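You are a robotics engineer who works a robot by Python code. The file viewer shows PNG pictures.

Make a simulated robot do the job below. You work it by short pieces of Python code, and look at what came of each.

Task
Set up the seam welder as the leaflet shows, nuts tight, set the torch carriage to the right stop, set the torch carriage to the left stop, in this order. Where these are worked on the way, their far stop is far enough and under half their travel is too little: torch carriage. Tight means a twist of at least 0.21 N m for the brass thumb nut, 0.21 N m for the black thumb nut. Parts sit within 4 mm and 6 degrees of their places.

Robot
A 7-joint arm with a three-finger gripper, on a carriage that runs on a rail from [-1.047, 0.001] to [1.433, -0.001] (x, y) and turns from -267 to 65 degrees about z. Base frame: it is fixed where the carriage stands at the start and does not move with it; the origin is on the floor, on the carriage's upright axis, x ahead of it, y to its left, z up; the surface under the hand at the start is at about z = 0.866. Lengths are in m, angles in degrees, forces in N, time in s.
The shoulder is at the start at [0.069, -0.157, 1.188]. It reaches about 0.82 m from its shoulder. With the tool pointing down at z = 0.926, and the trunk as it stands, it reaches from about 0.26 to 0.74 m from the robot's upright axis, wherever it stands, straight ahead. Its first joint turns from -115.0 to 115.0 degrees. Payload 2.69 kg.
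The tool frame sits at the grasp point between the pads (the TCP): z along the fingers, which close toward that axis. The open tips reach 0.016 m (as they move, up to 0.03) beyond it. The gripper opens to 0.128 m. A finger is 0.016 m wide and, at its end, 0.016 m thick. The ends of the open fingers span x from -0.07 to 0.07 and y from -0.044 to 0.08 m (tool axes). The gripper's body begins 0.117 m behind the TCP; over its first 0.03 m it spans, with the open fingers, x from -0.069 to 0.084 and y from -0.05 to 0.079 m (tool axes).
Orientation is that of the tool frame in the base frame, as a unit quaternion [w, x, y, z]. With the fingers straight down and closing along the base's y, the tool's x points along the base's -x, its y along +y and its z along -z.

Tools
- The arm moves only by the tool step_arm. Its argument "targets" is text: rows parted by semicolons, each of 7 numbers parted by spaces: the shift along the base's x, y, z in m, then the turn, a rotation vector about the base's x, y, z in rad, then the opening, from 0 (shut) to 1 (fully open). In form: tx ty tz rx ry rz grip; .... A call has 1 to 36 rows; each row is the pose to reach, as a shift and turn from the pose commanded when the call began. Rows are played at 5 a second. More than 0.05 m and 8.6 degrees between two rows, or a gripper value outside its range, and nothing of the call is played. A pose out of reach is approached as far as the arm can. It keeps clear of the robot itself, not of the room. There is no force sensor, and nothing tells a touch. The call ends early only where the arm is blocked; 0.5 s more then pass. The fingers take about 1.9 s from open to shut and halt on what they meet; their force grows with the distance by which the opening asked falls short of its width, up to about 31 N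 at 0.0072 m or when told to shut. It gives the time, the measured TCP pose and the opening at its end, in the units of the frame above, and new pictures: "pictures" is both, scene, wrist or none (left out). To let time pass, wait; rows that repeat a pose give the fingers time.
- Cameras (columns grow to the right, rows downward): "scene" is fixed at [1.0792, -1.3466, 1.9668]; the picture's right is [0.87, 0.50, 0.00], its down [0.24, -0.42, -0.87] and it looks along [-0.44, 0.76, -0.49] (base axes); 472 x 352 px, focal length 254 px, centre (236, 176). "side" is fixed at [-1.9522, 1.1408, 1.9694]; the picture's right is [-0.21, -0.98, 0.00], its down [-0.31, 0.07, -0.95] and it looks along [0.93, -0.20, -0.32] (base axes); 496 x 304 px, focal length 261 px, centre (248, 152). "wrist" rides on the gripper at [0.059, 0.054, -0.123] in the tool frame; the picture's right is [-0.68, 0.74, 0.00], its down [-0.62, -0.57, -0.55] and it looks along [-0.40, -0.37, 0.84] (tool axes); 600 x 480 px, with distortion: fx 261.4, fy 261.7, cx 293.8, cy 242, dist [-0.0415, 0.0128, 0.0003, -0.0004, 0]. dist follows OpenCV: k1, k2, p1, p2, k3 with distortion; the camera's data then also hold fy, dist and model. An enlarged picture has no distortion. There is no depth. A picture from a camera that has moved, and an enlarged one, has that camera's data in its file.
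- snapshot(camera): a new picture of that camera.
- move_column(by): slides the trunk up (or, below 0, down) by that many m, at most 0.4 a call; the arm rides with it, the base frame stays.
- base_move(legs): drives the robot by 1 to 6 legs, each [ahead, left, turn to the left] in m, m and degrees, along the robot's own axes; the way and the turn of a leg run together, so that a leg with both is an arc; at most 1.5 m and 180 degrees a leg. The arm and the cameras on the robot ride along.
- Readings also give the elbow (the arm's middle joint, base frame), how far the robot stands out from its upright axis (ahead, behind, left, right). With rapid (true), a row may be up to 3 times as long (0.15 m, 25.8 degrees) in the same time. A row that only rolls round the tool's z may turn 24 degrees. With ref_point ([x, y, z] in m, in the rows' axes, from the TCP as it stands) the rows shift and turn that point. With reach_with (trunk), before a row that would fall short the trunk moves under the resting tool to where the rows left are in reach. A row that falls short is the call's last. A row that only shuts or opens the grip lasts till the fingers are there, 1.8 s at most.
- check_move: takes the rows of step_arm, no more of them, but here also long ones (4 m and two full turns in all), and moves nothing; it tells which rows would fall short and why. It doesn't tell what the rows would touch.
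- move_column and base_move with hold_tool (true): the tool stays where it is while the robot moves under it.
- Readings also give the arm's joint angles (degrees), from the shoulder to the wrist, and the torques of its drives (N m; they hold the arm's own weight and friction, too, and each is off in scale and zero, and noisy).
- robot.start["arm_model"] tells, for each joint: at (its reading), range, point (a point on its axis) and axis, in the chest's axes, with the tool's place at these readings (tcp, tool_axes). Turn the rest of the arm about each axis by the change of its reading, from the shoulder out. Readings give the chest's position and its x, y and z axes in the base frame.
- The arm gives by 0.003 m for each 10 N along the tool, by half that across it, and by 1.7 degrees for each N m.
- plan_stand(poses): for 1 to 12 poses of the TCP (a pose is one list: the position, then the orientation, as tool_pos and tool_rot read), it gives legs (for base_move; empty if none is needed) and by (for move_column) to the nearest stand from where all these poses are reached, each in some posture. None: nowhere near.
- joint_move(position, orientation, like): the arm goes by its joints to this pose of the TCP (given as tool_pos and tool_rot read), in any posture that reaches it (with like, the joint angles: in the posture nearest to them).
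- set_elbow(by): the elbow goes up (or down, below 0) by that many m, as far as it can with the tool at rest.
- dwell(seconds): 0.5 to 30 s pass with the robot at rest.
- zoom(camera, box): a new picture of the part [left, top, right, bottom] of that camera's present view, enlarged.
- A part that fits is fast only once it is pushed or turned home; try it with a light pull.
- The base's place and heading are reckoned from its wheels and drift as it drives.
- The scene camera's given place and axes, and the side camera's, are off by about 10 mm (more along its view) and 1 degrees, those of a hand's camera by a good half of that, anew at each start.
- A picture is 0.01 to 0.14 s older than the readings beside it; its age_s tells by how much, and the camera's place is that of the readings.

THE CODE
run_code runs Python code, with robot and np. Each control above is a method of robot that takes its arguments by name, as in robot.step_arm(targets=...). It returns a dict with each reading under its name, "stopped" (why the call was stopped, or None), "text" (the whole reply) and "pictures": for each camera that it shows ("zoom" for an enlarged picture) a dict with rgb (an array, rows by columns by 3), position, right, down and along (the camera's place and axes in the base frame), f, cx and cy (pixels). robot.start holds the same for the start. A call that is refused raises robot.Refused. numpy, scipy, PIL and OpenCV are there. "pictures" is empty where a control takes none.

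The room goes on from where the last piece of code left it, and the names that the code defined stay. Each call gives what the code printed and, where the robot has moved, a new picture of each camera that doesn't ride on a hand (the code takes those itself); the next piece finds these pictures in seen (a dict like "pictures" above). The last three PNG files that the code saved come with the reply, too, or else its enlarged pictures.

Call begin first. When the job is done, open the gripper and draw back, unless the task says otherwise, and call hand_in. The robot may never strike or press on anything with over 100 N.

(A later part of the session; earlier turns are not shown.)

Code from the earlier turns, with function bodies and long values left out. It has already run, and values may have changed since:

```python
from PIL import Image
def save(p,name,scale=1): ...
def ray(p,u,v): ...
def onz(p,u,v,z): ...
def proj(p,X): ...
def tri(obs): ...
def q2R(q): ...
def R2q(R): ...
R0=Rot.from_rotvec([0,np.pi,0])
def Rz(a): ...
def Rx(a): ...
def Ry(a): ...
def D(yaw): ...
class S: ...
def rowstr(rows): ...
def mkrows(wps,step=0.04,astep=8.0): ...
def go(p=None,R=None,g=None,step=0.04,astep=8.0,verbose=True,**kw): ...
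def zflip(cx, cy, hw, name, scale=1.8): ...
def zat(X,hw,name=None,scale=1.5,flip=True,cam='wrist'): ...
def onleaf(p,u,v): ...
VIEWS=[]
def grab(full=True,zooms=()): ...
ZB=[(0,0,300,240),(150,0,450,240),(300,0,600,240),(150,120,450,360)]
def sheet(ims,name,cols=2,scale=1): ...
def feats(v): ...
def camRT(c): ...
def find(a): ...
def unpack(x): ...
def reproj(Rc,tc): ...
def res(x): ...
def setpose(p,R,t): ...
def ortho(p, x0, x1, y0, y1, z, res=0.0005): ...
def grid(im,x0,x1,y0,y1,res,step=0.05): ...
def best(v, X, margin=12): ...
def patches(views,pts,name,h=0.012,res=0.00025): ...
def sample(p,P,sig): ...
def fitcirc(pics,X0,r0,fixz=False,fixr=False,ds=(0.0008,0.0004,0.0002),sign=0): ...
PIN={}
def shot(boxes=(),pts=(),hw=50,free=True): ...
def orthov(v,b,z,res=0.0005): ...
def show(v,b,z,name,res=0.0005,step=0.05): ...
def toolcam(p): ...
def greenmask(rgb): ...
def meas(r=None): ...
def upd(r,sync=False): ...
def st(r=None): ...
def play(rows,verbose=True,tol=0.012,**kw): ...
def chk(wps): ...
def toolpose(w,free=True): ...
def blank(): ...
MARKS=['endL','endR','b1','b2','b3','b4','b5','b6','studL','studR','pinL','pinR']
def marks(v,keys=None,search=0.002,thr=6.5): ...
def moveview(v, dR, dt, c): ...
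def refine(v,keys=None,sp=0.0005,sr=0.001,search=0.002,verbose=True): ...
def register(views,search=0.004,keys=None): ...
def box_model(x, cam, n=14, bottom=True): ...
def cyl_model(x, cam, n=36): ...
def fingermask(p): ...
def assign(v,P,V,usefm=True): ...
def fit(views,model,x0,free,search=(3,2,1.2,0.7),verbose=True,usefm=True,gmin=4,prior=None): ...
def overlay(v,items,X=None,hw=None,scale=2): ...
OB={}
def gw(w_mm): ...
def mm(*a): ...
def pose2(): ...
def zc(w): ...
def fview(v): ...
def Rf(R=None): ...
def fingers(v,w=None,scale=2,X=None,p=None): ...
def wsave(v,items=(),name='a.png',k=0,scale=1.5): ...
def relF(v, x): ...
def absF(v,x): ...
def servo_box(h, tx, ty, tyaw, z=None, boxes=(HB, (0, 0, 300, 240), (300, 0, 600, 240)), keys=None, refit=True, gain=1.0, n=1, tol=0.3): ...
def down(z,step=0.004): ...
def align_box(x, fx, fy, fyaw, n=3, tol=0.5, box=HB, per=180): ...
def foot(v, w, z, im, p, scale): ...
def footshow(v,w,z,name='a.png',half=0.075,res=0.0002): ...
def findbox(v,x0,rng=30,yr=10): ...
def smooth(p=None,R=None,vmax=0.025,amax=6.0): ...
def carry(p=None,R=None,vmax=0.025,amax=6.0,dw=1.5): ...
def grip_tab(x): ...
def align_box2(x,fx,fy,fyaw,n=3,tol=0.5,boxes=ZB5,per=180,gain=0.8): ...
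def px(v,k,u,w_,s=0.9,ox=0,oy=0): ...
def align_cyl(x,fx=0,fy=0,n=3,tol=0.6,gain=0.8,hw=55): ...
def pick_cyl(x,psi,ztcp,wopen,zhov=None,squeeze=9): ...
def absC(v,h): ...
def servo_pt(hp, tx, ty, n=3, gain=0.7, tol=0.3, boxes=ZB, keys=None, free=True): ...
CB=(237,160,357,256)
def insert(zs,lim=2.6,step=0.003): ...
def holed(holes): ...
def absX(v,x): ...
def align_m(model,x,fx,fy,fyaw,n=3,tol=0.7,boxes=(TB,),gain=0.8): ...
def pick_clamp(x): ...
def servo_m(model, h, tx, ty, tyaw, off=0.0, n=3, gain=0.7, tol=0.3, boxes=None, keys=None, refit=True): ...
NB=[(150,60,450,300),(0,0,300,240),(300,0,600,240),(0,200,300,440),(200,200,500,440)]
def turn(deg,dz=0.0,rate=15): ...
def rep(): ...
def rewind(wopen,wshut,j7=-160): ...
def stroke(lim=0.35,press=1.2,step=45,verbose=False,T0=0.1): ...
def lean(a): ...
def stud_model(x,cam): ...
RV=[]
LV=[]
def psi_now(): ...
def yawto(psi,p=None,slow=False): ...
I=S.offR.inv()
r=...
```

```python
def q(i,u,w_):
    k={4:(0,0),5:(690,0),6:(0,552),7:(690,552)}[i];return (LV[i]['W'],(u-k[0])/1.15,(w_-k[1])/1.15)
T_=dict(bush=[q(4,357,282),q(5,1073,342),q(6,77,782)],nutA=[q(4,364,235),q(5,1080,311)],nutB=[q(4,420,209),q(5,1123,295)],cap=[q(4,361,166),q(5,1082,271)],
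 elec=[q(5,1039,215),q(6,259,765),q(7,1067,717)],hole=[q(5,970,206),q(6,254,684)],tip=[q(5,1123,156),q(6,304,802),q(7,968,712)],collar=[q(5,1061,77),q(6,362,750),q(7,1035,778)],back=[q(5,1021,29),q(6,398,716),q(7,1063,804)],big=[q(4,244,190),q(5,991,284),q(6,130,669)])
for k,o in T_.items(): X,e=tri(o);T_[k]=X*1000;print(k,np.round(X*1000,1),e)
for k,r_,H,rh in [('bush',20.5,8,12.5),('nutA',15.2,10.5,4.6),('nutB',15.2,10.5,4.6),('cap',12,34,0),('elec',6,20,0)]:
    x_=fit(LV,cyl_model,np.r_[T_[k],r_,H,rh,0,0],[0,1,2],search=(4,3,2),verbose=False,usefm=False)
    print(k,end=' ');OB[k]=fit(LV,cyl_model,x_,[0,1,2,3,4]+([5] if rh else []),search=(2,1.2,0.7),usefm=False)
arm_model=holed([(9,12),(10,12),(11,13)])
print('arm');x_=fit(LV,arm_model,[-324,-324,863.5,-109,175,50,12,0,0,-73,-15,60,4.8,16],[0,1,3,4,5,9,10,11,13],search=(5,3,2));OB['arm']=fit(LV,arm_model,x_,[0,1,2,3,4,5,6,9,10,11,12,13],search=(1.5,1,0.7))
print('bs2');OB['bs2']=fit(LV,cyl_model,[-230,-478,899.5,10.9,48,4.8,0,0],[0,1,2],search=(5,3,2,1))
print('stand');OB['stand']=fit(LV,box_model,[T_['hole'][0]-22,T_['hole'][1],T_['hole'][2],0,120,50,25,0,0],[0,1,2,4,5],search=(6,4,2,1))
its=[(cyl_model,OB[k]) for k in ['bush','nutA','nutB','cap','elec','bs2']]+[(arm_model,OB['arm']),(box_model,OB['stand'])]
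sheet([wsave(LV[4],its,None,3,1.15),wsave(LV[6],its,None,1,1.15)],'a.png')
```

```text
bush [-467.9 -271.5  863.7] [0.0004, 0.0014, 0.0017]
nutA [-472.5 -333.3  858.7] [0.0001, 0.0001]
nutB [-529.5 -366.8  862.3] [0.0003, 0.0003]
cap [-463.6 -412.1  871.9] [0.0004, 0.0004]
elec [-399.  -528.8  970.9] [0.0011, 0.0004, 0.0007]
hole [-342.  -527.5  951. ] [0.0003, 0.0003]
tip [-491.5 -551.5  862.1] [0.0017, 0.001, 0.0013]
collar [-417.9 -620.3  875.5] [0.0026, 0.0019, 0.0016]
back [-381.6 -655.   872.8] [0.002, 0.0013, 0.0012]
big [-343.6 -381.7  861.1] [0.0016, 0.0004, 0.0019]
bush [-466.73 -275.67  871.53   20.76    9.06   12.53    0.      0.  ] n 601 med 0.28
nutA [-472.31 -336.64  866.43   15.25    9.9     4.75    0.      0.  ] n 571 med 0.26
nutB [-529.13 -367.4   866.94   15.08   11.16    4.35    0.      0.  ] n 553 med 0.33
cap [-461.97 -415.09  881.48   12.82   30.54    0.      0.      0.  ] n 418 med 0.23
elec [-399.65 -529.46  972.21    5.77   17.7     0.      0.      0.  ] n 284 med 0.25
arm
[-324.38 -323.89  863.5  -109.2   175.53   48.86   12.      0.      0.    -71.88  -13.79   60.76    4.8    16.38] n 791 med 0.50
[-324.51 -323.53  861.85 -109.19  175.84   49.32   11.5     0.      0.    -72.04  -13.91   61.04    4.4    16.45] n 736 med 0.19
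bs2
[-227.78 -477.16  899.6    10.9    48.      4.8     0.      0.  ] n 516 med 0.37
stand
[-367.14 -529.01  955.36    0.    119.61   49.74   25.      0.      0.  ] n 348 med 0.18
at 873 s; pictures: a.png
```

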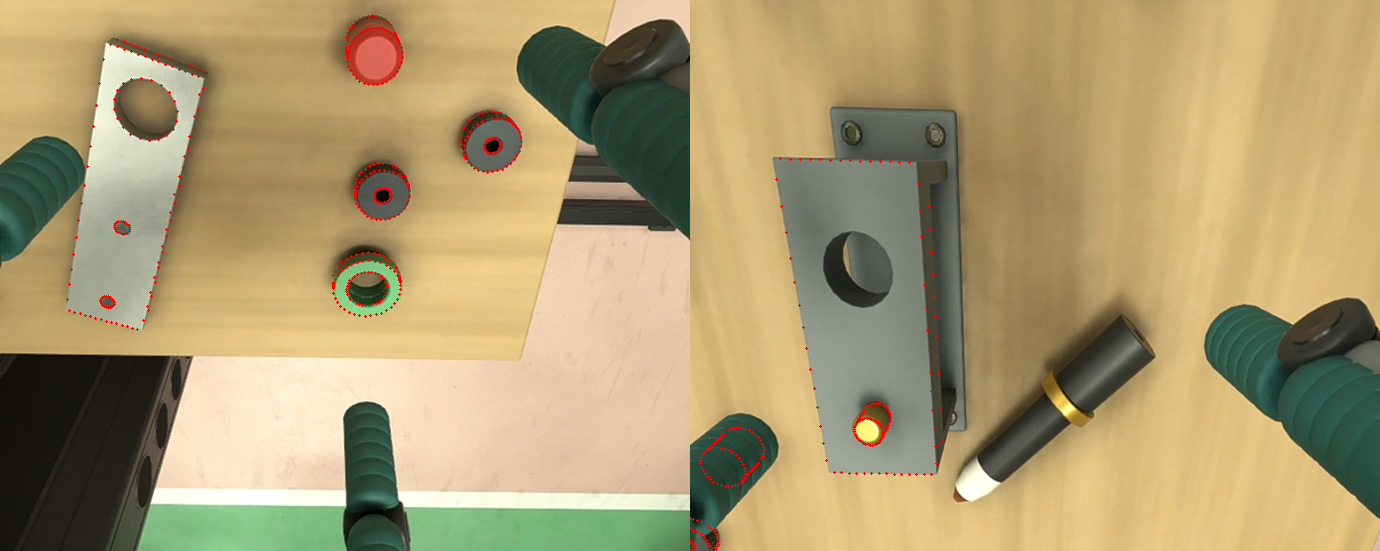

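```python
yawto(-150,mm(-300,-470,1070))
go(mm(-228,-477,1000),g=gw(100),verbose=False);u=shot(ZB[:3]+[(220,80,380,208)]);refine(u)
VV=[u]+LV[:2]+[LV[4],LV[7]]+RV+VIEWS[11:]
OB['rail']=fit(VV,box_model,[-125,-459.5,890,0,160,28,22,0,0],[1,2,5],search=(4,3,2,1))
OB['rail']=fit(VV,box_model,np.r_[-125,OB['rail'][1:]],[0],search=(4,3,2,1))
OB['stopR']=fit(VV,box_model,[-187,-459.5,905,0,10,36,36,0,0],[0,1,2,4,5],search=(4,3,2,1))
im=footshow(u,32,OB['rail'][2],None,half=0.06,res=0.0002)
sheet([im,wsave(u,[(box_model,OB['rail']),(box_model,OB['stopR']),(cyl_model,OB['bs2'])],None,3,1.2)],'a.png')
```

```text
refine n 3 dt [-0.24 -0.54  0.03] dr [-0.    0.01 -0.02] rms 0.045
[-125.   -459.25  892.11    0.    160.     27.68   22.      0.      0.  ] n 584 med 0.18
[-125.12 -459.25  892.11    0.    160.     27.68   22.      0.      0.  ] n 605 med 0.19
[-188.71 -459.23  909.99    0.      8.77   35.87   36.      0.      0.  ] n 916 med 0.22
at 877 s; pictures: scene, side, a.png
```

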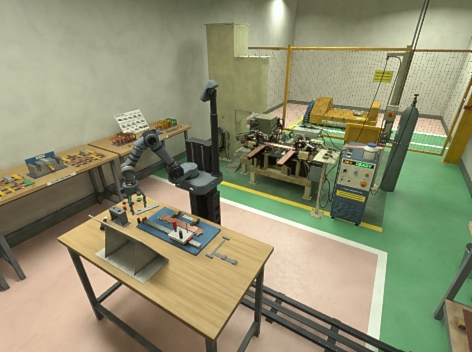

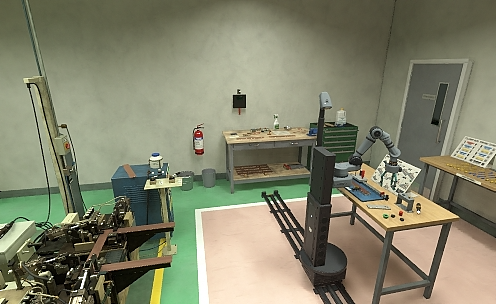

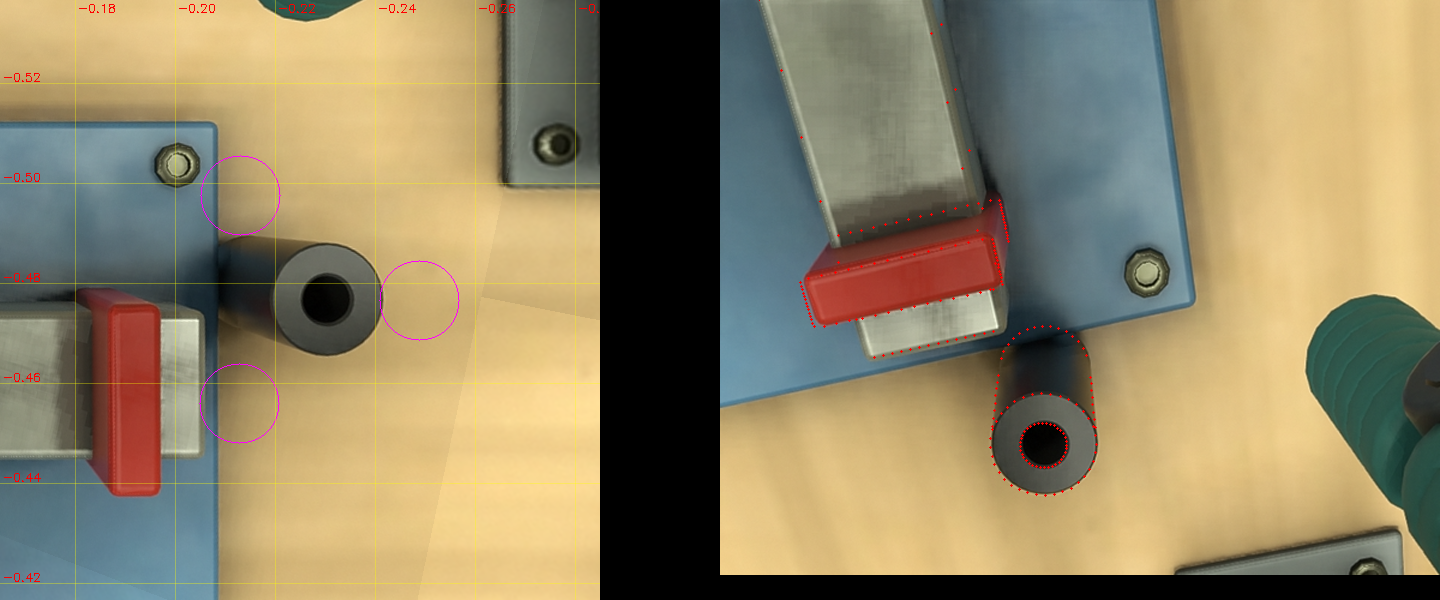

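```python
x=OB['bs2'].copy()
v,h=pick_cyl(x,-135,906,33)
hp=np.array([0,0,851.4-v['tt'][2]*1000])
carry(S.p+mm(-2,0,30),vmax=0.008);carry(np.r_[S.p[:2],1.0]);v=shot([(230,150,370,262)]);h2=fit([fview(v)],cyl_model,h,[0,1,6,7],search=(2,1,0.6));im1=wsave(fview(v),[(cyl_model,h2)],None,scale=1)
carry(mm(-60,-430,1090));carry(mm(172,-429,1090),D(-137),vmax=0.03);carry(mm(171.5,-429.5,1050));st()
v=servo_pt(hp,*(PIN['cF'][:2]*1000),boxes=NB,gain=0.6,n=4)
ok,z=insert([1046,1043,1040,1037,1034,1030,1025,1018,1010,1000,990,980,974,971,968,966])
v=shot([CB],free=False);sheet([im1,wsave(v,[],None,scale=1)],'a.png')
```

```text
part [-228.5  -477.07] d [-1.69 -1.63]
part [-227.87 -477.54] d [0.35 0.35]
cmd z 906.0 tcp [-227.4 -477.1  905.4] dz -0.6 tq [-12.12, -2.27] w 0.0335
t 882.2 pos [-227.9 -478.2  905.2] err [ 1.2  0.3 -0.8] rerr [0.2 0.2 0. ] w 0.0213 J [ -6  33  36 128  -6  18  14]
[-0.41  0.35 -5.73 10.9  48.    4.8   0.    0.  ] n 56 med 0.05
[-0.4   0.31 -5.73 10.9  48.    4.8   0.56  0.07] n 60 med 0.03
t 892.0 pos [ 172.2 -429.3 1048.8] err [ 0.7  0.2 -1.2] rerr [-0.3  0.1 -0.1] w 0.0213 J [-50  18  15 115 -16  57  63]
 refine n 9 dt [-0.05  0.3   0.11] dr [ 0.04  0.06 -0.1 ] rms 0.106
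pt [ 171.8  -428.63  995.54] d [ 1.42 -0.81] tilt [0.18 0.28]
pt [ 172.68 -428.84  996.13] d [ 0.54 -0.6 ] tilt [0.15 0.23]
pt [ 172.42 -428.95  996.16] d [ 0.81 -0.49] tilt [0.14 0.25]
pt [ 172.86 -429.65  995.53] d [0.36 0.21] tilt [0.24 0.15]
  z 1046.0 xy [ 174.1 -428.8] dz -0.9 tq -11.49 w 0.0213
  z 1043.0 xy [ 174.7 -429.6] dz 0.3 tq -11.16 w 0.0213
  z 1040.0 xy [ 174.2 -428.9] dz -0.4 tq -11.07 w 0.0213
  z 1037.0 xy [ 173.4 -428.3] dz -0.7 tq -11.33 w 0.0213
  z 1034.0 xy [ 174.  -428.8] dz -0.2 tq -11.34 w 0.0213
  z 1030.0 xy [ 174.  -429.2] dz -0.0 tq -11.12 w 0.0213
  z 1025.0 xy [ 173.6 -429.7] dz 0.5 tq -11.09 w 0.0213
  z 1018.0 xy [ 173.8 -428.8] dz 0.4 tq -11.24 w 0.0213
  z 1010.0 xy [ 172.8 -429.6] dz -0.8 tq -11.37 w 0.0213
  z 1000.0 xy [ 173.5 -429.2] dz 0.6 tq -11.34 w 0.0213
  z 990.0 xy [ 174.  -429.9] dz -0.5 tq -11.97 w 0.0213
  z 980.0 xy [ 173.5 -429. ] dz 0.0 tq -11.46 w 0.0213
  z 974.0 xy [ 173.5 -429.3] dz 1.1 tq -11.77 w 0.0213
  z 971.0 xy [ 173.9 -428.8] dz 0.9 tq -11.5 w 0.0213
  z 968.0 xy [ 173.1 -428.7] dz 3.1 tq -9.55 w 0.0213
at 905 s; pictures: scene, side, a.png
```

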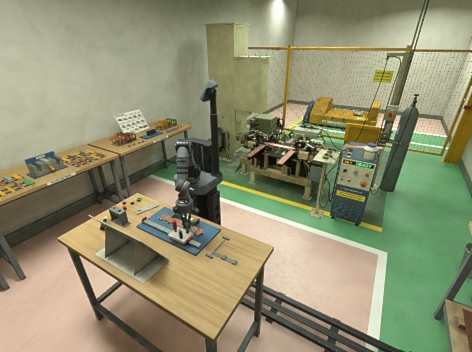

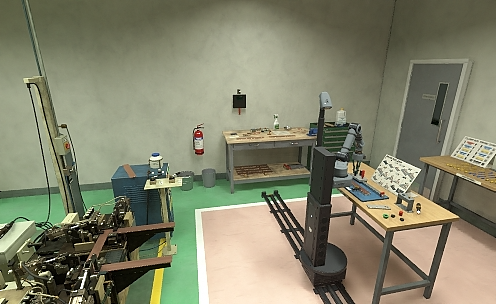

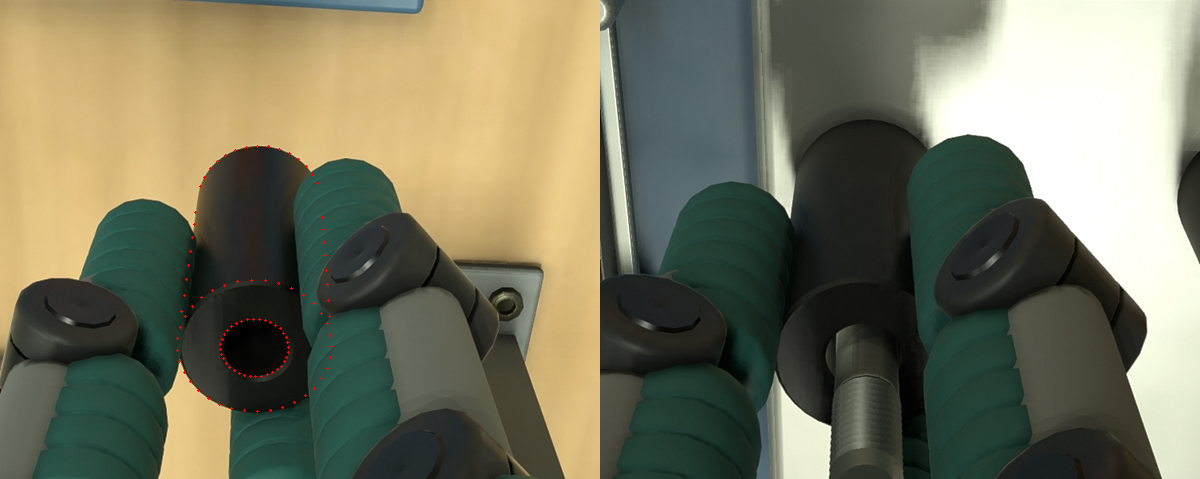

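```python
go(np.r_[S.p[:2],0.9705],verbose=False);go(g=gw(32),verbose=False);go(np.r_[S.p[:2],1.09],step=0.02,verbose=False)
go(mm(190,-410,1100),g=1.0,verbose=False)
u=shot(ZB,pts=[mm(173,-430,980),mm(173,-487,980)],hw=50);refine(u)
for k in ('cF','cB'): fit([u],stud_model,OB[k]*[1,1,1,1,1,0.2,1],[0,1],search=(1.5,1,0.5));fit([u],cyl_model,np.r_[OB[k][:2],965,10.9,48,0,0,0],[2],search=(3,2,1))
im1=u['Z'][4]['rgb']
x=OB['arm'].copy();x[2]=863.0;x[6]=12;x[12]=4.7
psi=-109.2;tcp=x[:3]-Rz(psi).apply([4,12,0])
yawto(psi,mm(-150,-350,1090));go(mm(tcp[0],tcp[1],1000),g=gw(86),verbose=False);go(mm(tcp[0],tcp[1],906),verbose=False)
AB=[(100,20,460,308),(200,150,500,390)]
align_m(arm_model,x,4,12,0,boxes=AB)
down(888);down(881.0)
go(S.p+Rf().apply(mm(0,0.8,0)),g=gw(77),verbose=False);go(g=gw(58))
v=shot(AB,free=False);h=np.r_[4,11.2,x[2]-v['tt'][2]*1000,0,x[4:]];h=fit([fview(v)],arm_model,h,[0,1,3],search=(2,1,0.7))
carry(np.r_[S.p[:2],0.905],vmax=0.006)
v=shot(AB);h=fit([fview(v)],arm_model,h,[0,1,3],search=(2,1,0.7));h2=fit([fview(v)],arm_model,h,[0,1,2,3,8],search=(1,0.7))
sheet([im1,wsave(fview(v),[(arm_model,h)],None,scale=1)],'a.png',scale=1.2)
```

```text
refine n 7 dt [ 0.06 -0.5   0.4 ] dr [-0.01 -0.04  0.03] rms 0.056
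[ 173.34 -429.44  990.08    2.99    3.74   12.     12.  ] n 52 med 0.03
[ 173.22 -429.44  964.     10.9    48.      0.      0.      0.  ] n 64 med 0.31
[ 173.3  -487.32  989.97    3.      3.72   12.     12.  ] n 50 med 0.04
[ 173.2  -487.43  964.45   10.9    48.      0.      0.      0.  ] n 68 med 0.57
part [-323.68 -322.89 -109.13] d [ 1.43 -0.4 ] -0.15
part [-322.86 -323.33 -109.04] d [ 0.13 -0.04] -0.03
cmd z 888.0 tcp [-333.1 -314.6  888. ] dz -0.0 tq [-12.04, -1.23] w 0.0853
cmd z 881.0 tcp [-333.6 -314.9  879.9] dz -1.1 tq [-12.45, -1.22] w 0.0853
t 917.5 pos [-332.1 -314.6  880.7] err [ 0.6  1.8 -0.3] rerr [-0.3  0.2 -0.2] w 0.0713 J [-13  81  40 132  -1   9 -53]
[  5.47  11.82 -18.44   0.34 175.84  49.32  12.     0.     0.   -72.04 -13.91  61.04   4.7   16.45] n 91 med 0.12
[  5.59  11.84 -18.44   0.34 175.84  49.32  12.     0.     0.   -72.04 -13.91  61.04   4.7   16.45] n 89 med 0.13
[  5.53  11.33 -19.61   0.08 175.84  49.32  12.     0.     0.37 -72.04 -13.91  61.04   4.7   16.45] n 104 med 0.08
at 919 s; pictures: scene, side, a.png
```

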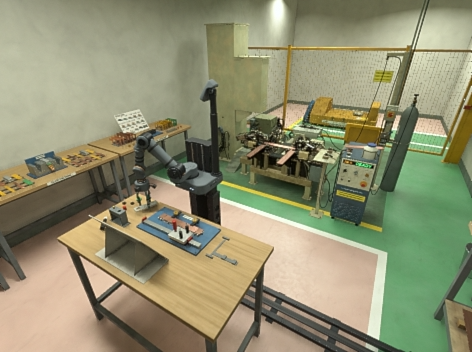

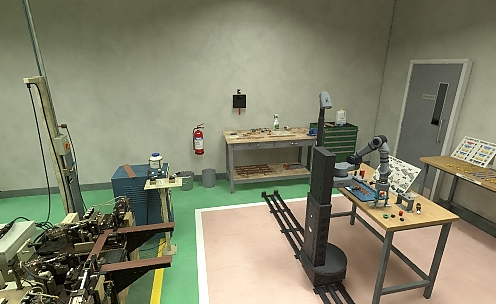

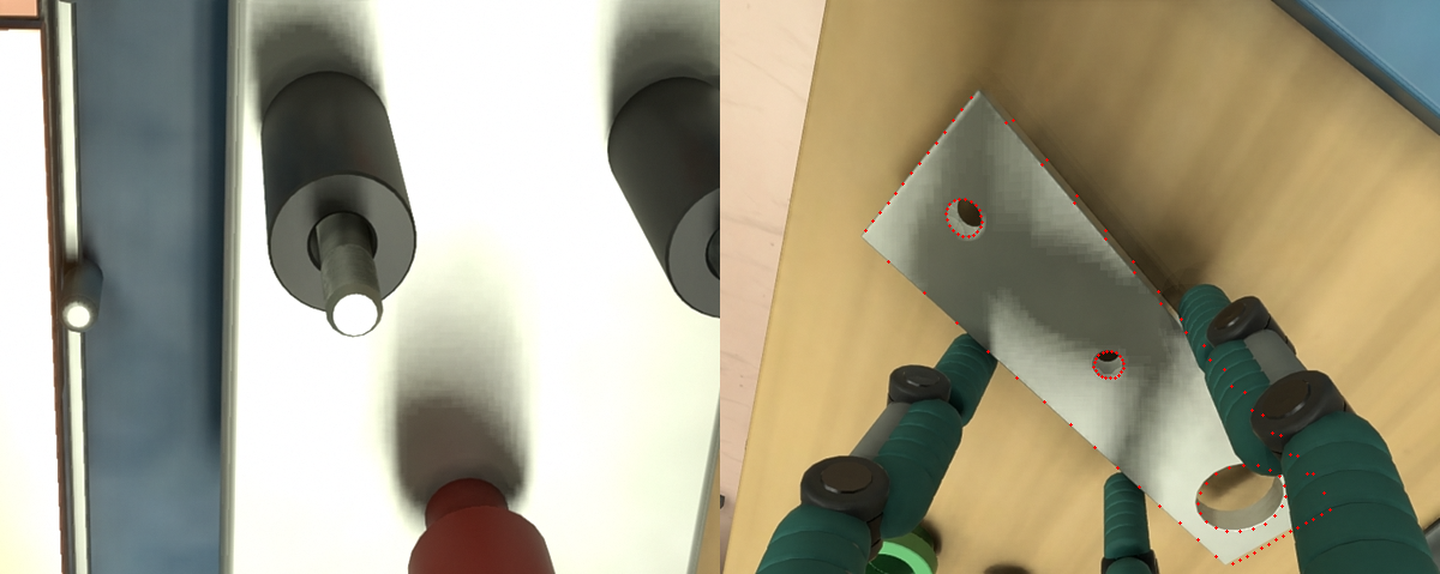

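```python
h=h2.copy();h[8]=0;h[2]=-19.7;h=fit([fview(v)],arm_model,h,[0,1,3],search=(1,0.7))
k=dict(vmax=0.02,amax=4,dw=0.8)
carry(mm(-320,-330,960),**k);carry(mm(-150,-400,1000),D(-60),**k);carry(mm(-20,-420,1055),D(10),**k);carry(mm(100,-420,1055),D(50),**k);carry(mm(184,-421,1055),D(90),**k);st()
carry(mm(183,-421,1032),vmax=0.01);st()
AB2=AB+[(0,0,300,240),(300,0,600,240),(0,200,300,440),(150,240,450,480)]
v=servo_m(arm_model,h,173.27,-458.4,90,off=-43.0,n=4,gain=0.6,boxes=AB2)
Image.fromarray(overlay(v,[(arm_model,absX(v,h)),(stud_model,OB['cF']),(stud_model,OB['cB'])])).save('a.png')
```

```text
[  5.4   11.28 -19.7    0.2  175.84  49.32  12.     0.     0.   -72.04 -13.91  61.04   4.7   16.45] n 104 med 0.12
t 937.7 pos [ 185.4 -420.1 1054.4] err [ 1.4  0.9 -0.6] rerr [ 0.4 -0.2 -0.2] w 0.0713 J [ -52   18   15  114  -15   59 -164]
t 939.0 pos [ 184.5 -419.6 1033.5] err [1.5 1.4 1.5] rerr [ 0.4 -0.2 -0.2] w 0.0713 J [ -52   18   18  117  -13   53 -162]
 refine n 3 dt [ 0.3  -0.03  0.02] dr [ 0.02  0.   -0.02] rms 0.035
pt [ 173.35 -456.51 1013.07] d [-0.08 -1.89 -0.01] tilt [-0.23 -0.47] h [ 5.5  11.36  0.17]
pt [ 173.38 -458.42 1013.02] d [-0.11  0.02 -0.05] tilt [-0.2  -0.46] h [ 5.5  11.34  0.16]
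at 940 s; pictures: scene, side, a.png
```

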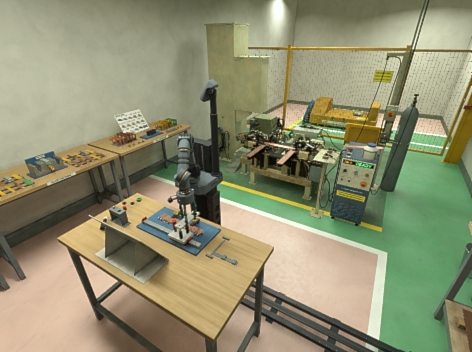

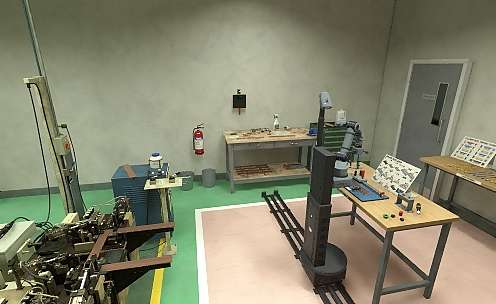

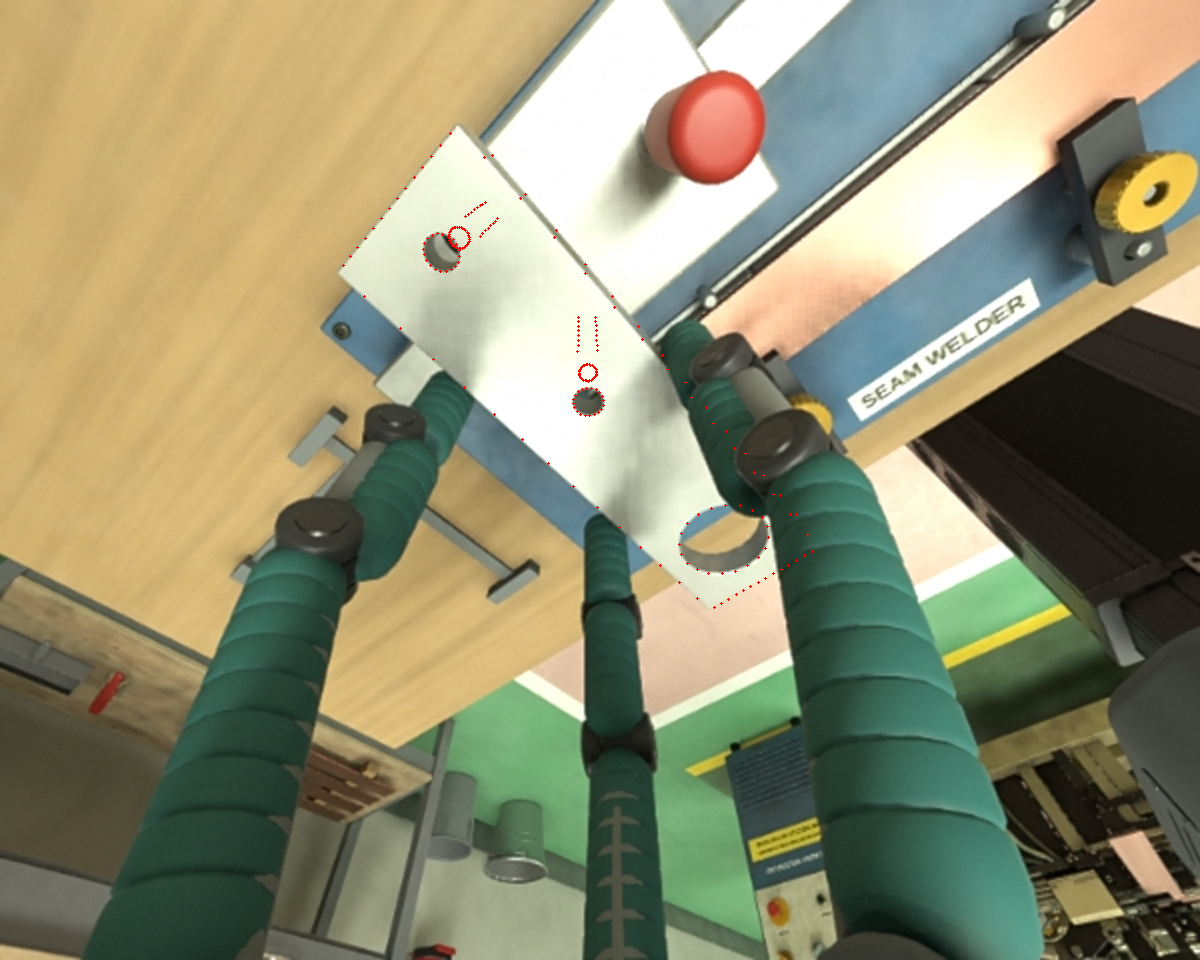

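```python
down(1024)
v=servo_m(arm_model,h,173.27,-458.4,90,off=-43.0,n=2,gain=0.6,boxes=AB2)
ok,z=insert([1021,1018.5,1016,1013,1010,1006,1002,998,995.5,993.5],lim=2.8)
v=shot(AB,free=False);wsave(v,[],scale=1.2)
```

```text
cmd z 1024.0 tcp [ 184.6 -420.4 1024.7] dz 0.7 tq [-12.13, -4.14] w 0.0713
 refine n 3 dt [ 0.17 -0.44 -0.31] dr [ 0.01 -0.01  0.01] rms 0.045
pt [ 173.2  -458.5  1004.59] d [ 0.07  0.1  -0.02] tilt [-0.2  -0.45] h [ 5.5  11.34  0.15]
  z 1021.0 xy [ 185.4 -421.6] dz 0.3 tq -12.2 w 0.0713
  z 1018.5 xy [ 185.7 -421.6] dz -0.2 tq -11.92 w 0.0713
  z 1016.0 xy [ 184.6 -421.3] dz -0.1 tq -11.74 w 0.0713
  z 1013.0 xy [ 184.9 -421.5] dz 0.5 tq -12.3 w 0.0713
  z 1010.0 xy [ 185.7 -421.1] dz 0.1 tq -11.85 w 0.0713
  z 1006.0 xy [ 184.3 -421.4] dz 0.9 tq -12.03 w 0.0713
  z 1002.0 xy [ 184.6 -421.3] dz -0.0 tq -12.14 w 0.0713
  z 998.0 xy [ 184.7 -421.3] dz -0.6 tq -12.43 w 0.0713
  z 995.5 xy [ 184.5 -420.8] dz 0.7 tq -10.79 w 0.0713
  z 993.5 xy [ 184.6 -420.7] dz 2.7 tq -9.2 w 0.0713
at 946 s; pictures: scene, side, a.png
```

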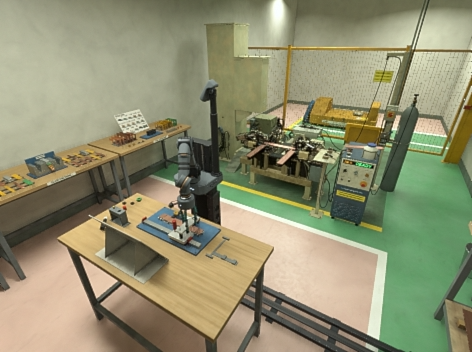

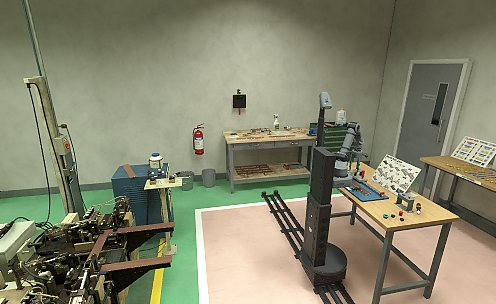

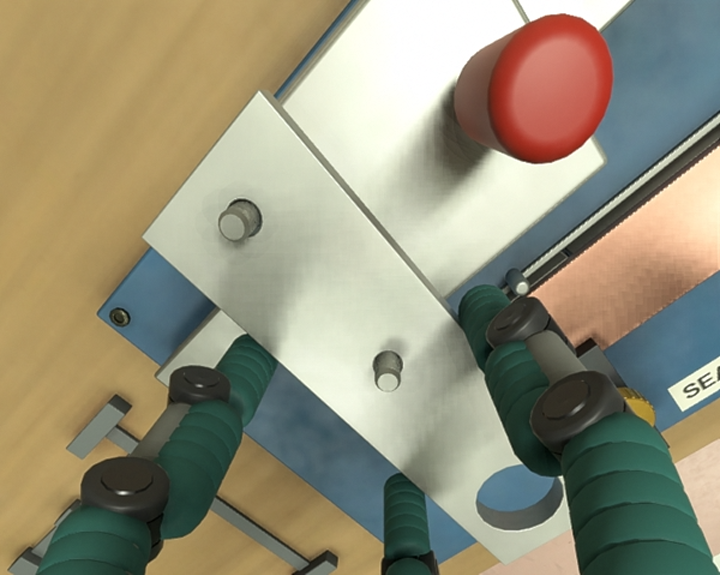

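```python
go(np.r_[S.p[:2],0.996],verbose=False);go(g=gw(78),verbose=False);go(np.r_[S.p[:2],1.075],step=0.015,verbose=False)
yawto(-65,mm(-150,-380,1075))
go(mm(-470,-337,1000),g=gw(43),verbose=False)
x=OB['nutA'].copy();x[2:6]=[866.3,15.2,10.5,4.6]
v,h=pick_cyl(x,-65,887.0,43)
hp=np.array([-0.1,0.15,851.2-v['tt'][2]*1000]);print(hp)
carry(np.r_[S.p[:2],0.96]);v=shot([CB]);h=fit([fview(v)],cyl_model,h,[0,1],search=(2,1,0.6));im1=wsave(fview(v),[(cyl_model,h)],None,scale=1)
carry(mm(-100,-400,1070),vmax=0.03);carry(mm(172,-429,1070),D(0),vmax=0.03);carry(mm(172,-429.5,1031),D(70));st()
v=servo_pt(hp,173.27,-429.44,boxes=NB,gain=0.6,n=4)
sheet([im1,v['Z'][0]['rgb']],'a.png')
```

```text
part [-471.45 -336.37] d [-0.85 -0.36]
part [-471.54 -336.41] d [-0.63 -0.26]
part [-471.79 -336.25] d [0.18 0.37]
cmd z 887.0 tcp [-474.  -336.3  887.2] dz 0.2 tq [-14.91, -2.43] w 0.0423
t 960.7 pos [-473.6 -336.5  886.7] err [-0.1  0.6 -0.3] rerr [-0.2  0.1 -0.2] w 0.0289 J [   4   67   47  105   -8   32 -105]
[ -0.08   0.04 -21.15  15.2   10.5    4.6    0.     0.  ] n 61 med 0.06
[ -0.1      0.15   -36.2533]
[ -0.01   0.09 -21.15  15.2   10.5    4.6    0.     0.  ] n 61 med 0.06
t 974.5 pos [ 173.8 -430.  1030.7] err [ 1.8 -0.5 -0.3] rerr [ 0.2 -0.  -0.1] w 0.0289 J [ -50   18   18  117  -14   53 -143]
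 refine n 2 dt [0.39 0.46 0.22] dr [ 0.02 -0.01  0.01] rms 0.019
pt [ 173.66 -428.9   994.85] d [-0.39 -0.54] tilt [-0.02 -0.16]
pt [ 173.75 -428.78  994.73] d [-0.48 -0.66] tilt [-0.02 -0.16]
pt [ 173.73 -428.76  994.74] d [-0.46 -0.68] tilt [-0.02 -0.16]
pt [ 173.06 -429.24  994.48] d [ 0.21 -0.2 ] tilt [-0.06 -0.17]
at 976 s; pictures: scene, side, a.png
```

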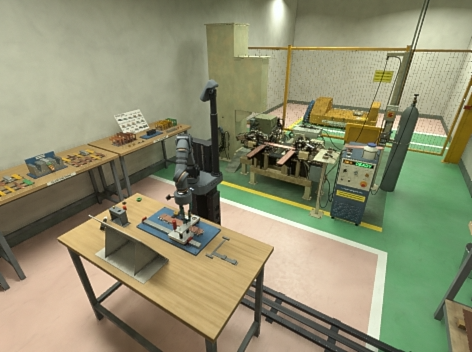

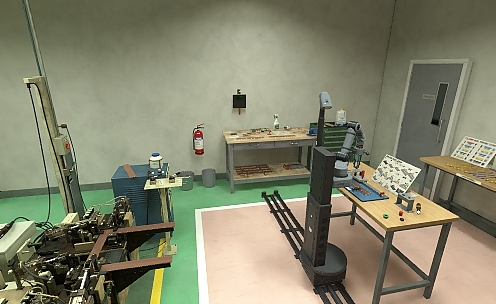

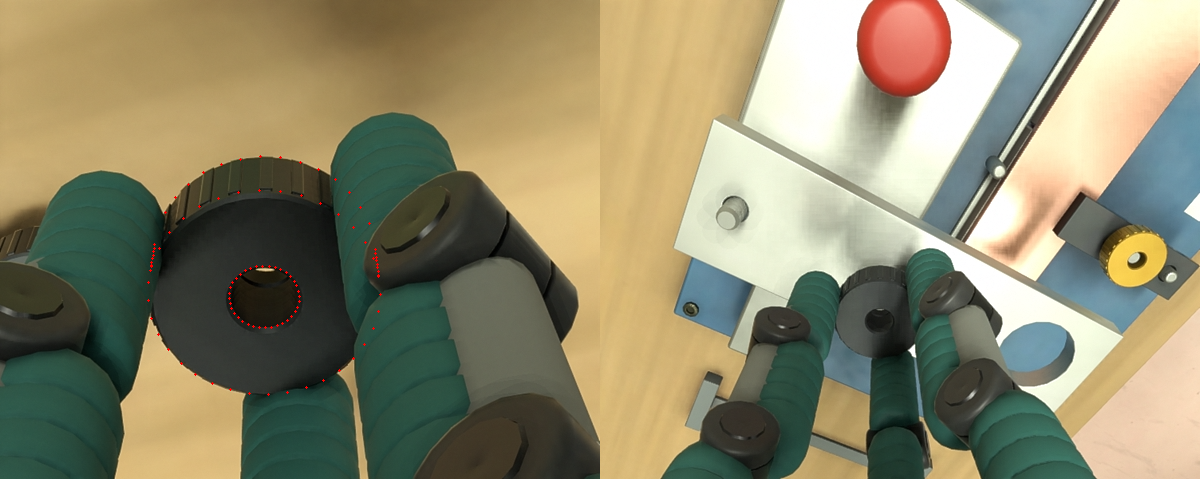

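```python
def screw(zs,zmin,h):
    ok,z=insert(zs,lim=2.0)
    assert z<zmin+9.5
    go(np.r_[S.p[:2],(z-2.2)/1000],verbose=False)
    done,z=stroke()
    go(np.r_[S.p[:2],(z+3)/1000],verbose=False);zz,_,_=rep()
    assert zz<z+1.6
    go(np.r_[S.p[:2],(z+0.2)/1000],verbose=False)
    for i in range(8):
        go(g=gw(37),verbose=False)
        go(np.r_[S.p[:2],max(zmin/1000,S.p[2]-0.0012)],verbose=False)
        rewind(37,21)
        done,z=stroke(step=20 if i>=2 else 45,lim=0.45)
        if done: break
    rep()
    v=shot(NB,free=False);refine(v);h=fit([fview(v)],cyl_model,h,[2],search=(2,1,0.6));print('nut top',absC(v,h[:3]));wsave(v,[],scale=1)
    return done
screw([1027,1025,1023.5,1022,1020.5,1019,1017.5,1016,1014.5],1012.5,h)
```

```text
z 1027.0 xy [ 173.9 -430.3] dz 0.7 tq -11.15 w 0.0289
  z 1025.0 xy [ 172.5 -429.8] dz 0.2 tq -11.34 w 0.0289
  z 1023.5 xy [ 172.6 -429.5] dz -0.3 tq -11.25 w 0.0289
  z 1022.0 xy [ 173.2 -429.2] dz -0.1 tq -11.55 w 0.0289
  z 1020.5 xy [ 173.  -429.6] dz 0.8 tq -11.1 w 0.0289
  z 1019.0 xy [ 173.2 -430.1] dz 0.2 tq -11.6 w 0.0289
  z 1017.5 xy [ 173.2 -430. ] dz 1.7 tq -9.91 w 0.0289
  z 1016.0 xy [ 173.2 -430. ] dz 3.3 tq -8.33 w 0.0289
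z [1019.  1018.2 1018.  1018.3 1018.4 1018.1 1018. ] mean 1018.30 cmd 1017.1 T [0.14, 0.14, 0.08, 0.12, 0.12, 0.05, 0.12] w 0.0289
J7 158 tcp [ 172.7 -429.9 1018. ] dz -2.8 rerr [ 0.3  0.  -0.2] T7 0.07 T3 -16.55 w 0.0289
z [1017.2 1016.2 1016.9 1016.1 1016.4 1016.5 1015.8] mean 1016.44 cmd 1016.8 T [0.15, 0.13, 0.1, 0.11, 0.07, 0.05, 0.16] w 0.0297
z [1014.9 1014.7 1014.9 1015.9 1015.4 1014.9 1015.5] mean 1015.17 cmd 1015.6 T [0.12, 0.15, 0.14, 0.12, 0.13, 0.14, 0.15] w 0.0288
z [1014.4 1014.1 1014.1 1014.7 1014.6 1014.7 1014.5 1013.9 1013.4 1013.5 1013.6 1013.4 1014.1 1013.6 1013.2 1013.3] mean 1013.94 cmd 1014.4 T [0.12, 0.12, 0.12, 0.07, 0.13, 0.15, 0.18, 0.15, 0.12, 0.15, 0.19, 0.1, 0.17, 0.15, 0.13, 0.17] w 0.0295
torque [1013.1 1013.  1012.8 1012.7 1012.8 1012.6 1012.6 1013.  1012.8 1012.6 1012.9 1012.6 1013.2 1013.1 1012.8] [0.05, 0.11, 0.01, 0.15, 0.15, 0.15, 0.11, 0.23, 0.18, 0.29, 0.34, 0.2, 0.42, 0.49, 0.6] e 0.81 J7 139.9
J7 140 tcp [ 173.1 -429.1 1012.8] dz -0.4 rerr [0.3 0.2 0.8] T7 0.6 T3 -15.98 w 0.0289
 refine n 5 dt [-0.42  0.11  0.38] dr [0.02 0.04 0.  ] rms 0.045
[ -0.01   0.09 -19.27  15.2   10.5    4.6    0.     0.  ] n 54 med 0.18
nut top [ 172.5499 -428.9662  993.9254]
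at 1051 s; pictures: scene, side, a.png
```

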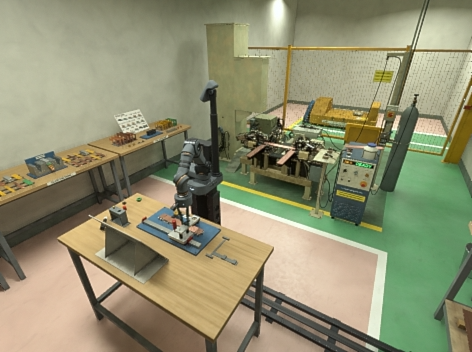

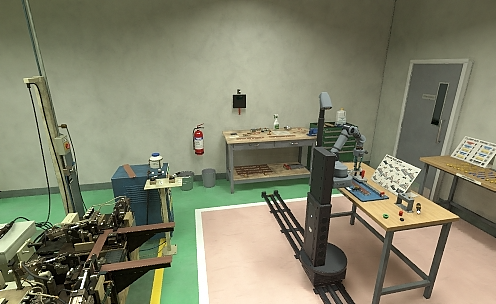

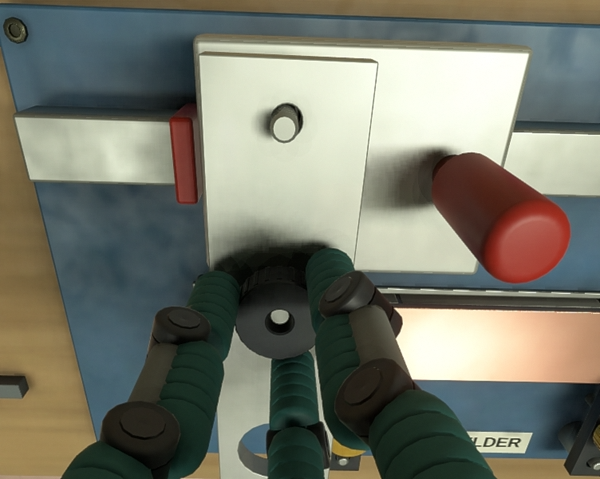

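```python
go(g=gw(38),verbose=False);go(np.r_[S.p[:2],1.075],step=0.015,verbose=False)
yawto(-137,mm(190,-430,1085));go(g=gw(100),verbose=False)
u=shot(ZB,pts=[mm(173,-487,985)],hw=50);refine(u)
cb=fit([u],stud_model,[173.2,-487.4,990,3,3.72,8,2.5],[0,1],search=(2,1,0.5));im0=wsave(u,[(stud_model,cb)],None,4,1)
yawto(-90,mm(-150,-380,1075))
go(mm(-529,-367,1000),g=gw(44),verbose=False)
x=OB['nutB'].copy();x[2:6]=[866.3,15.2,10.5,4.6]
v,h=pick_cyl(x,-90,887.0,44)
hp=np.array([-0.1,0.15,851.2-v['tt'][2]*1000]);print(hp)
carry(np.r_[S.p[:2],0.96]);v=shot([CB]);h=fit([fview(v)],cyl_model,h,[0,1],search=(2,1,0.6))
carry(mm(-100,-400,1070),vmax=0.03);carry(mm(172,-487,1070),D(0),vmax=0.03);carry(mm(171.5,-487.5,1031),D(65));st()
v=servo_pt(hp,cb[0],cb[1],boxes=NB,gain=0.7,n=4)
sheet([im0,v['Z'][0]['rgb']],'a.png')
```

```text
refine n 6 dt [-1.28  0.33  0.41] dr [ 0.13 -0.04 -0.12] rms 0.152
[ 172.13 -487.53  990.      3.      3.72    8.      2.5 ] n 50 med 0.05
part [-528.36 -366.62] d [0.11 0.48]
cmd z 887.0 tcp [-528.  -366.8  886.6] dz -0.4 tq [-16.8, -3.35] w 0.0438
t 1067.8 pos [-527.9 -367.3  885.3] err [ 1.3  0.1 -1.7] rerr [-0.2  0.2  0. ] w 0.0297 J [  4  65  56  84 -12  47 -82]
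[ -0.42   0.39 -20.29  15.2   10.5    4.6    0.     0.  ] n 64 med 0.10
[ -0.1      0.15   -35.3885]
[ -0.34   0.18 -20.29  15.2   10.5    4.6    0.     0.  ] n 65 med 0.07
t 1083.7 pos [ 172.4 -487.8 1031.3] err [ 0.9 -0.3  0.3] rerr [ 0.3 -0.2  0.1] w 0.0297 J [ -49   22   26  103  -16   60 -145]
 refine n 2 dt [0.81 0.29 0.29] dr [ 0.02 -0.02 -0.04] rms 0.016
pt [ 173.54 -486.65  996.2 ] d [-1.4  -0.88] tilt [-0.25 -0.34]
pt [ 172.52 -487.03  996.99] d [-0.38 -0.5 ] tilt [-0.25 -0.3 ]
pt [ 172.84 -486.95  997.11] d [-0.71 -0.57] tilt [-0.24 -0.29]
pt [ 172.   -487.35  997.09] d [ 0.14 -0.17] tilt [-0.24 -0.25]
at 1086 s; pictures: scene, side, a.png
```

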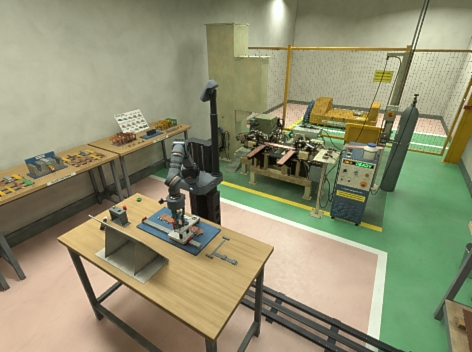

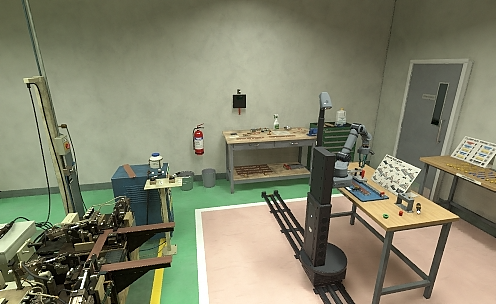

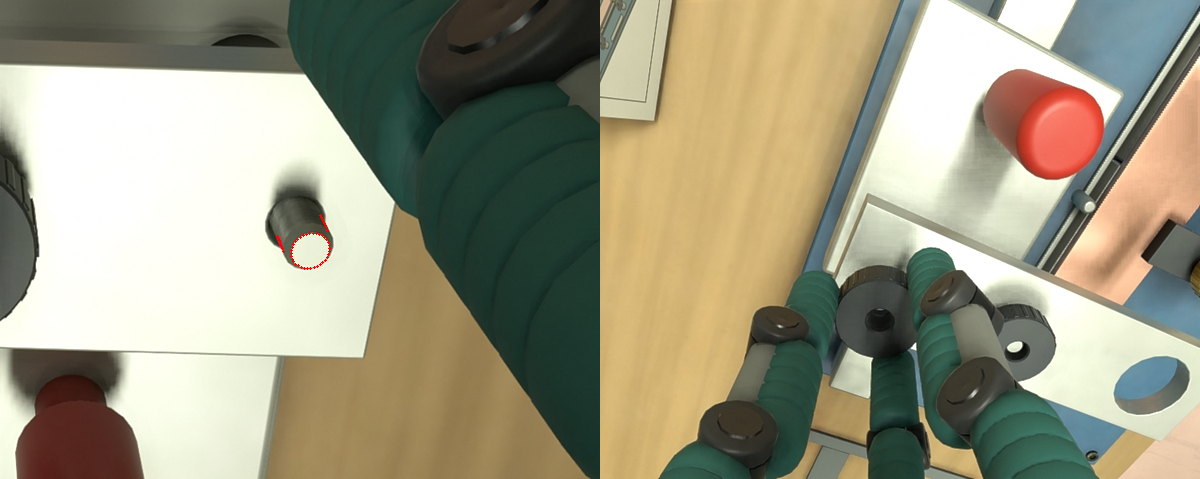

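```python
go(S.p+mm(0.4,0,0),verbose=False)
screw([1026,1024,1022.5,1021,1019.5,1018,1016.5,1015,1013.5],1012.3,h)
```

```text
z 1026.0 xy [ 171.2 -487.3] dz -0.3 tq -12.87 w 0.0297
  z 1024.0 xy [ 172.3 -486.7] dz 0.3 tq -12.27 w 0.0297
  z 1022.5 xy [ 172.4 -487. ] dz 0.6 tq -12.77 w 0.0297
  z 1021.0 xy [ 172.  -487.1] dz 0.9 tq -13.25 w 0.0297
  z 1019.5 xy [ 172.1 -487.7] dz 0.3 tq -13.46 w 0.0297
  z 1018.0 xy [ 172.4 -487.8] dz 1.1 tq -13.32 w 0.0297
  z 1016.5 xy [ 172.4 -487.7] dz 2.6 tq -10.35 w 0.0297
z [1018.  1018.  1018.  1019.  1018.1 1018.6 1017.7] mean 1018.20 cmd 1016.9 T [0.12, 0.11, 0.15, 0.13, 0.14, 0.19, 0.13] w 0.0291
J7 158 tcp [ 172.  -486.9 1017.7] dz -3.0 rerr [ 0.1 -0.  -0.2] T7 0.09 T3 -18.74 w 0.0291
z [1016.4 1016.7 1016.8 1016.2 1016.4 1015.8 1015.4] mean 1016.25 cmd 1016.7 T [0.07, 0.04, 0.15, 0.13, 0.08, 0.01, 0.12] w 0.0287
z [1015.6 1015.2 1015.  1015.4 1015.2 1014.6 1014.6] mean 1015.09 cmd 1015.5 T [0.13, 0.14, 0.14, 0.16, 0.1, 0.14, 0.15] w 0.0294
z [1013.8 1014.1 1013.2 1013.5 1013.6 1012.9 1013.6 1014.6 1014.2 1014.3 1014.  1014.2 1013.5 1013.6 1013.8 1013.7] mean 1013.79 cmd 1014.3 T [0.08, 0.11, 0.1, 0.15, 0.08, 0.13, 0.12, 0.17, 0.13, 0.14, 0.08, 0.09, 0.12, 0.11, 0.13, 0.15] w 0.0292
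torque [1012.8 1013.2 1013.4 1012.9 1013.5 1012.9 1013.5 1013.2 1013.3 1013.  1013.1 1012.7 1013.3 1014.4 1014.5 1014.2] [0.15, 0.15, 0.02, 0.14, 0.13, 0.12, 0.12, 0.12, 0.17, 0.14, 0.12, 0.37, 0.15, 0.43, 0.49, 0.56] e 0.69 J7 159.0
J7 159 tcp [ 173.1 -487.8 1014.2] dz 1.1 rerr [ 0.4 -0.   0.7] T7 0.56 T3 -18.03 w 0.0287
 refine n 3 dt [-0.93  0.26 -0.36] dr [-0.    0.02 -0.02] rms 0.023
[ -0.34   0.18 -19.32  15.2   10.5    4.6    0.     0.  ] n 59 med 0.21
nut top [ 172.1563 -487.8053  994.4799]
at 1165 s; pictures: scene, side, a.png
```

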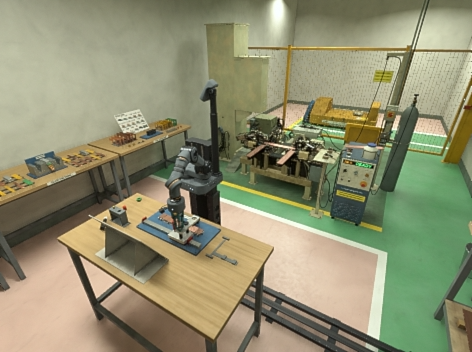

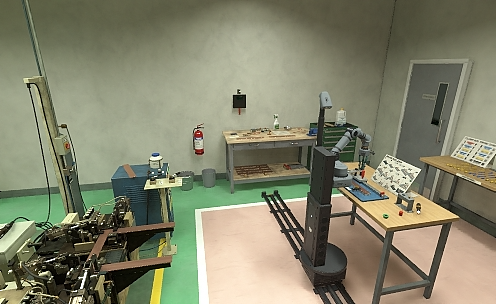

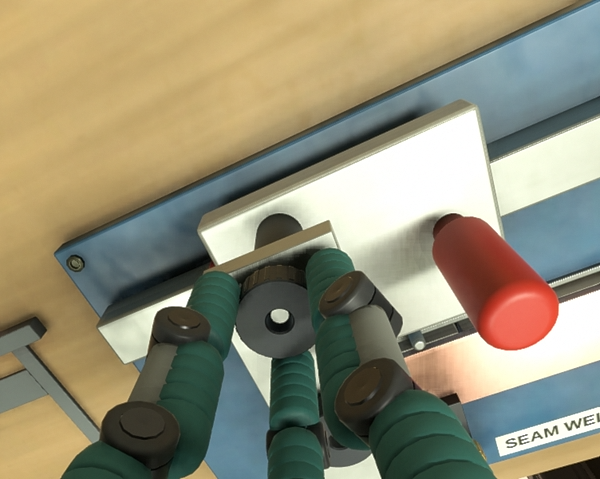

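```python
go(g=gw(38),verbose=False);go(np.r_[S.p[:2],1.04],step=0.015,verbose=False)
turn(200,rate=22)
go(mm(171.5,-429.5,1040),g=gw(41),verbose=False)
x=np.array([172.5,-429.4,992.5,15.2,10.5,4.6,0,0]);align_cyl(x)
down(1013.5,0.006);go(g=gw(33.5),verbose=False);go(g=gw(21),verbose=False);rep()
for i in range(3): turn(-3);rep()
go(g=gw(38),verbose=False);go(np.r_[S.p[:2],1.08],step=0.015,verbose=False)
go(mm(180,-370,1090),g=1.0,verbose=False)
HV=[]
for ps,p in [(-47,mm(175,-385,1090)),(-167,mm(150,-350,1090))]:
    yawto(ps,p);u=shot(ZB,pts=[mm(173,-354,976)],hw=55);refine(u);HV.append(u)
OB['ARM']=fit(HV,arm_model,np.r_[172.5,-415.4,976.5,90,OB['arm'][4:]],[0,1,2,3,13],search=(2,1.2,0.7))
def hole_model(x,cam):
    P,T,V=cyl_model(np.r_[x[:4],1,0,0,0],cam);return P[:36],T[:36],V[:36]
OB['HOLE']=fit(HV,hole_model,np.r_[OB['ARM'][:3]+Rz(OB['ARM'][3]).apply([61,0,0]),16.5],[0,1,2,3],search=(1.2,0.7))
sheet([wsave(u,[(hole_model,OB['HOLE'])],None,4,1) for u in HV],'a.png')
```

```text
part [ 171.19 -429.87] d [-0.78 -1.32]
part [ 171.17 -430.02] d [-0.69 -1.31]
part [ 170.71 -430.47] d [-0.29  0.12]
cmd z 1013.5 tcp [ 171.8 -430.6 1013.6] dz 0.1 tq [-12.14, -3.69] w 0.0407
J7 -30 tcp [ 172.  -430.3 1013.2] dz -0.3 rerr [-0.2  0.   0.2] T7 0.24 T3 -13.0 w 0.0297
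J7 -27 tcp [ 172.  -430.3 1013. ] dz -0.5 rerr [-0.1  0.   1. ] T7 0.59 T3 -12.95 w 0.0297
J7 -24 tcp [ 171.6 -430.4 1012.9] dz -0.6 rerr [-0.1  0.   1. ] T7 0.63 T3 -12.3 w 0.0297
J7 -22 tcp [ 171.8 -430.4 1012.8] dz -0.7 rerr [-0.1 -0.   1.1] T7 0.6 T3 -12.88 w 0.0297
 refine n 8 dt [ 0.13 -0.03  0.4 ] dr [ 0.03 -0.04 -0.02] rms 0.032
 refine n 6 dt [0.24 0.99 0.6 ] dr [ 0.03 -0.03 -0.01] rms 0.062
[ 172.07 -415.78  977.07   89.39  175.84   49.32   11.5     0.      0.    -72.04  -13.91   61.04    4.4    16.73] n 186 med 0.09
[ 172.82 -354.65  977.83   16.51] n 72 med 0.09
at 1184 s; pictures: scene, side, a.png
```

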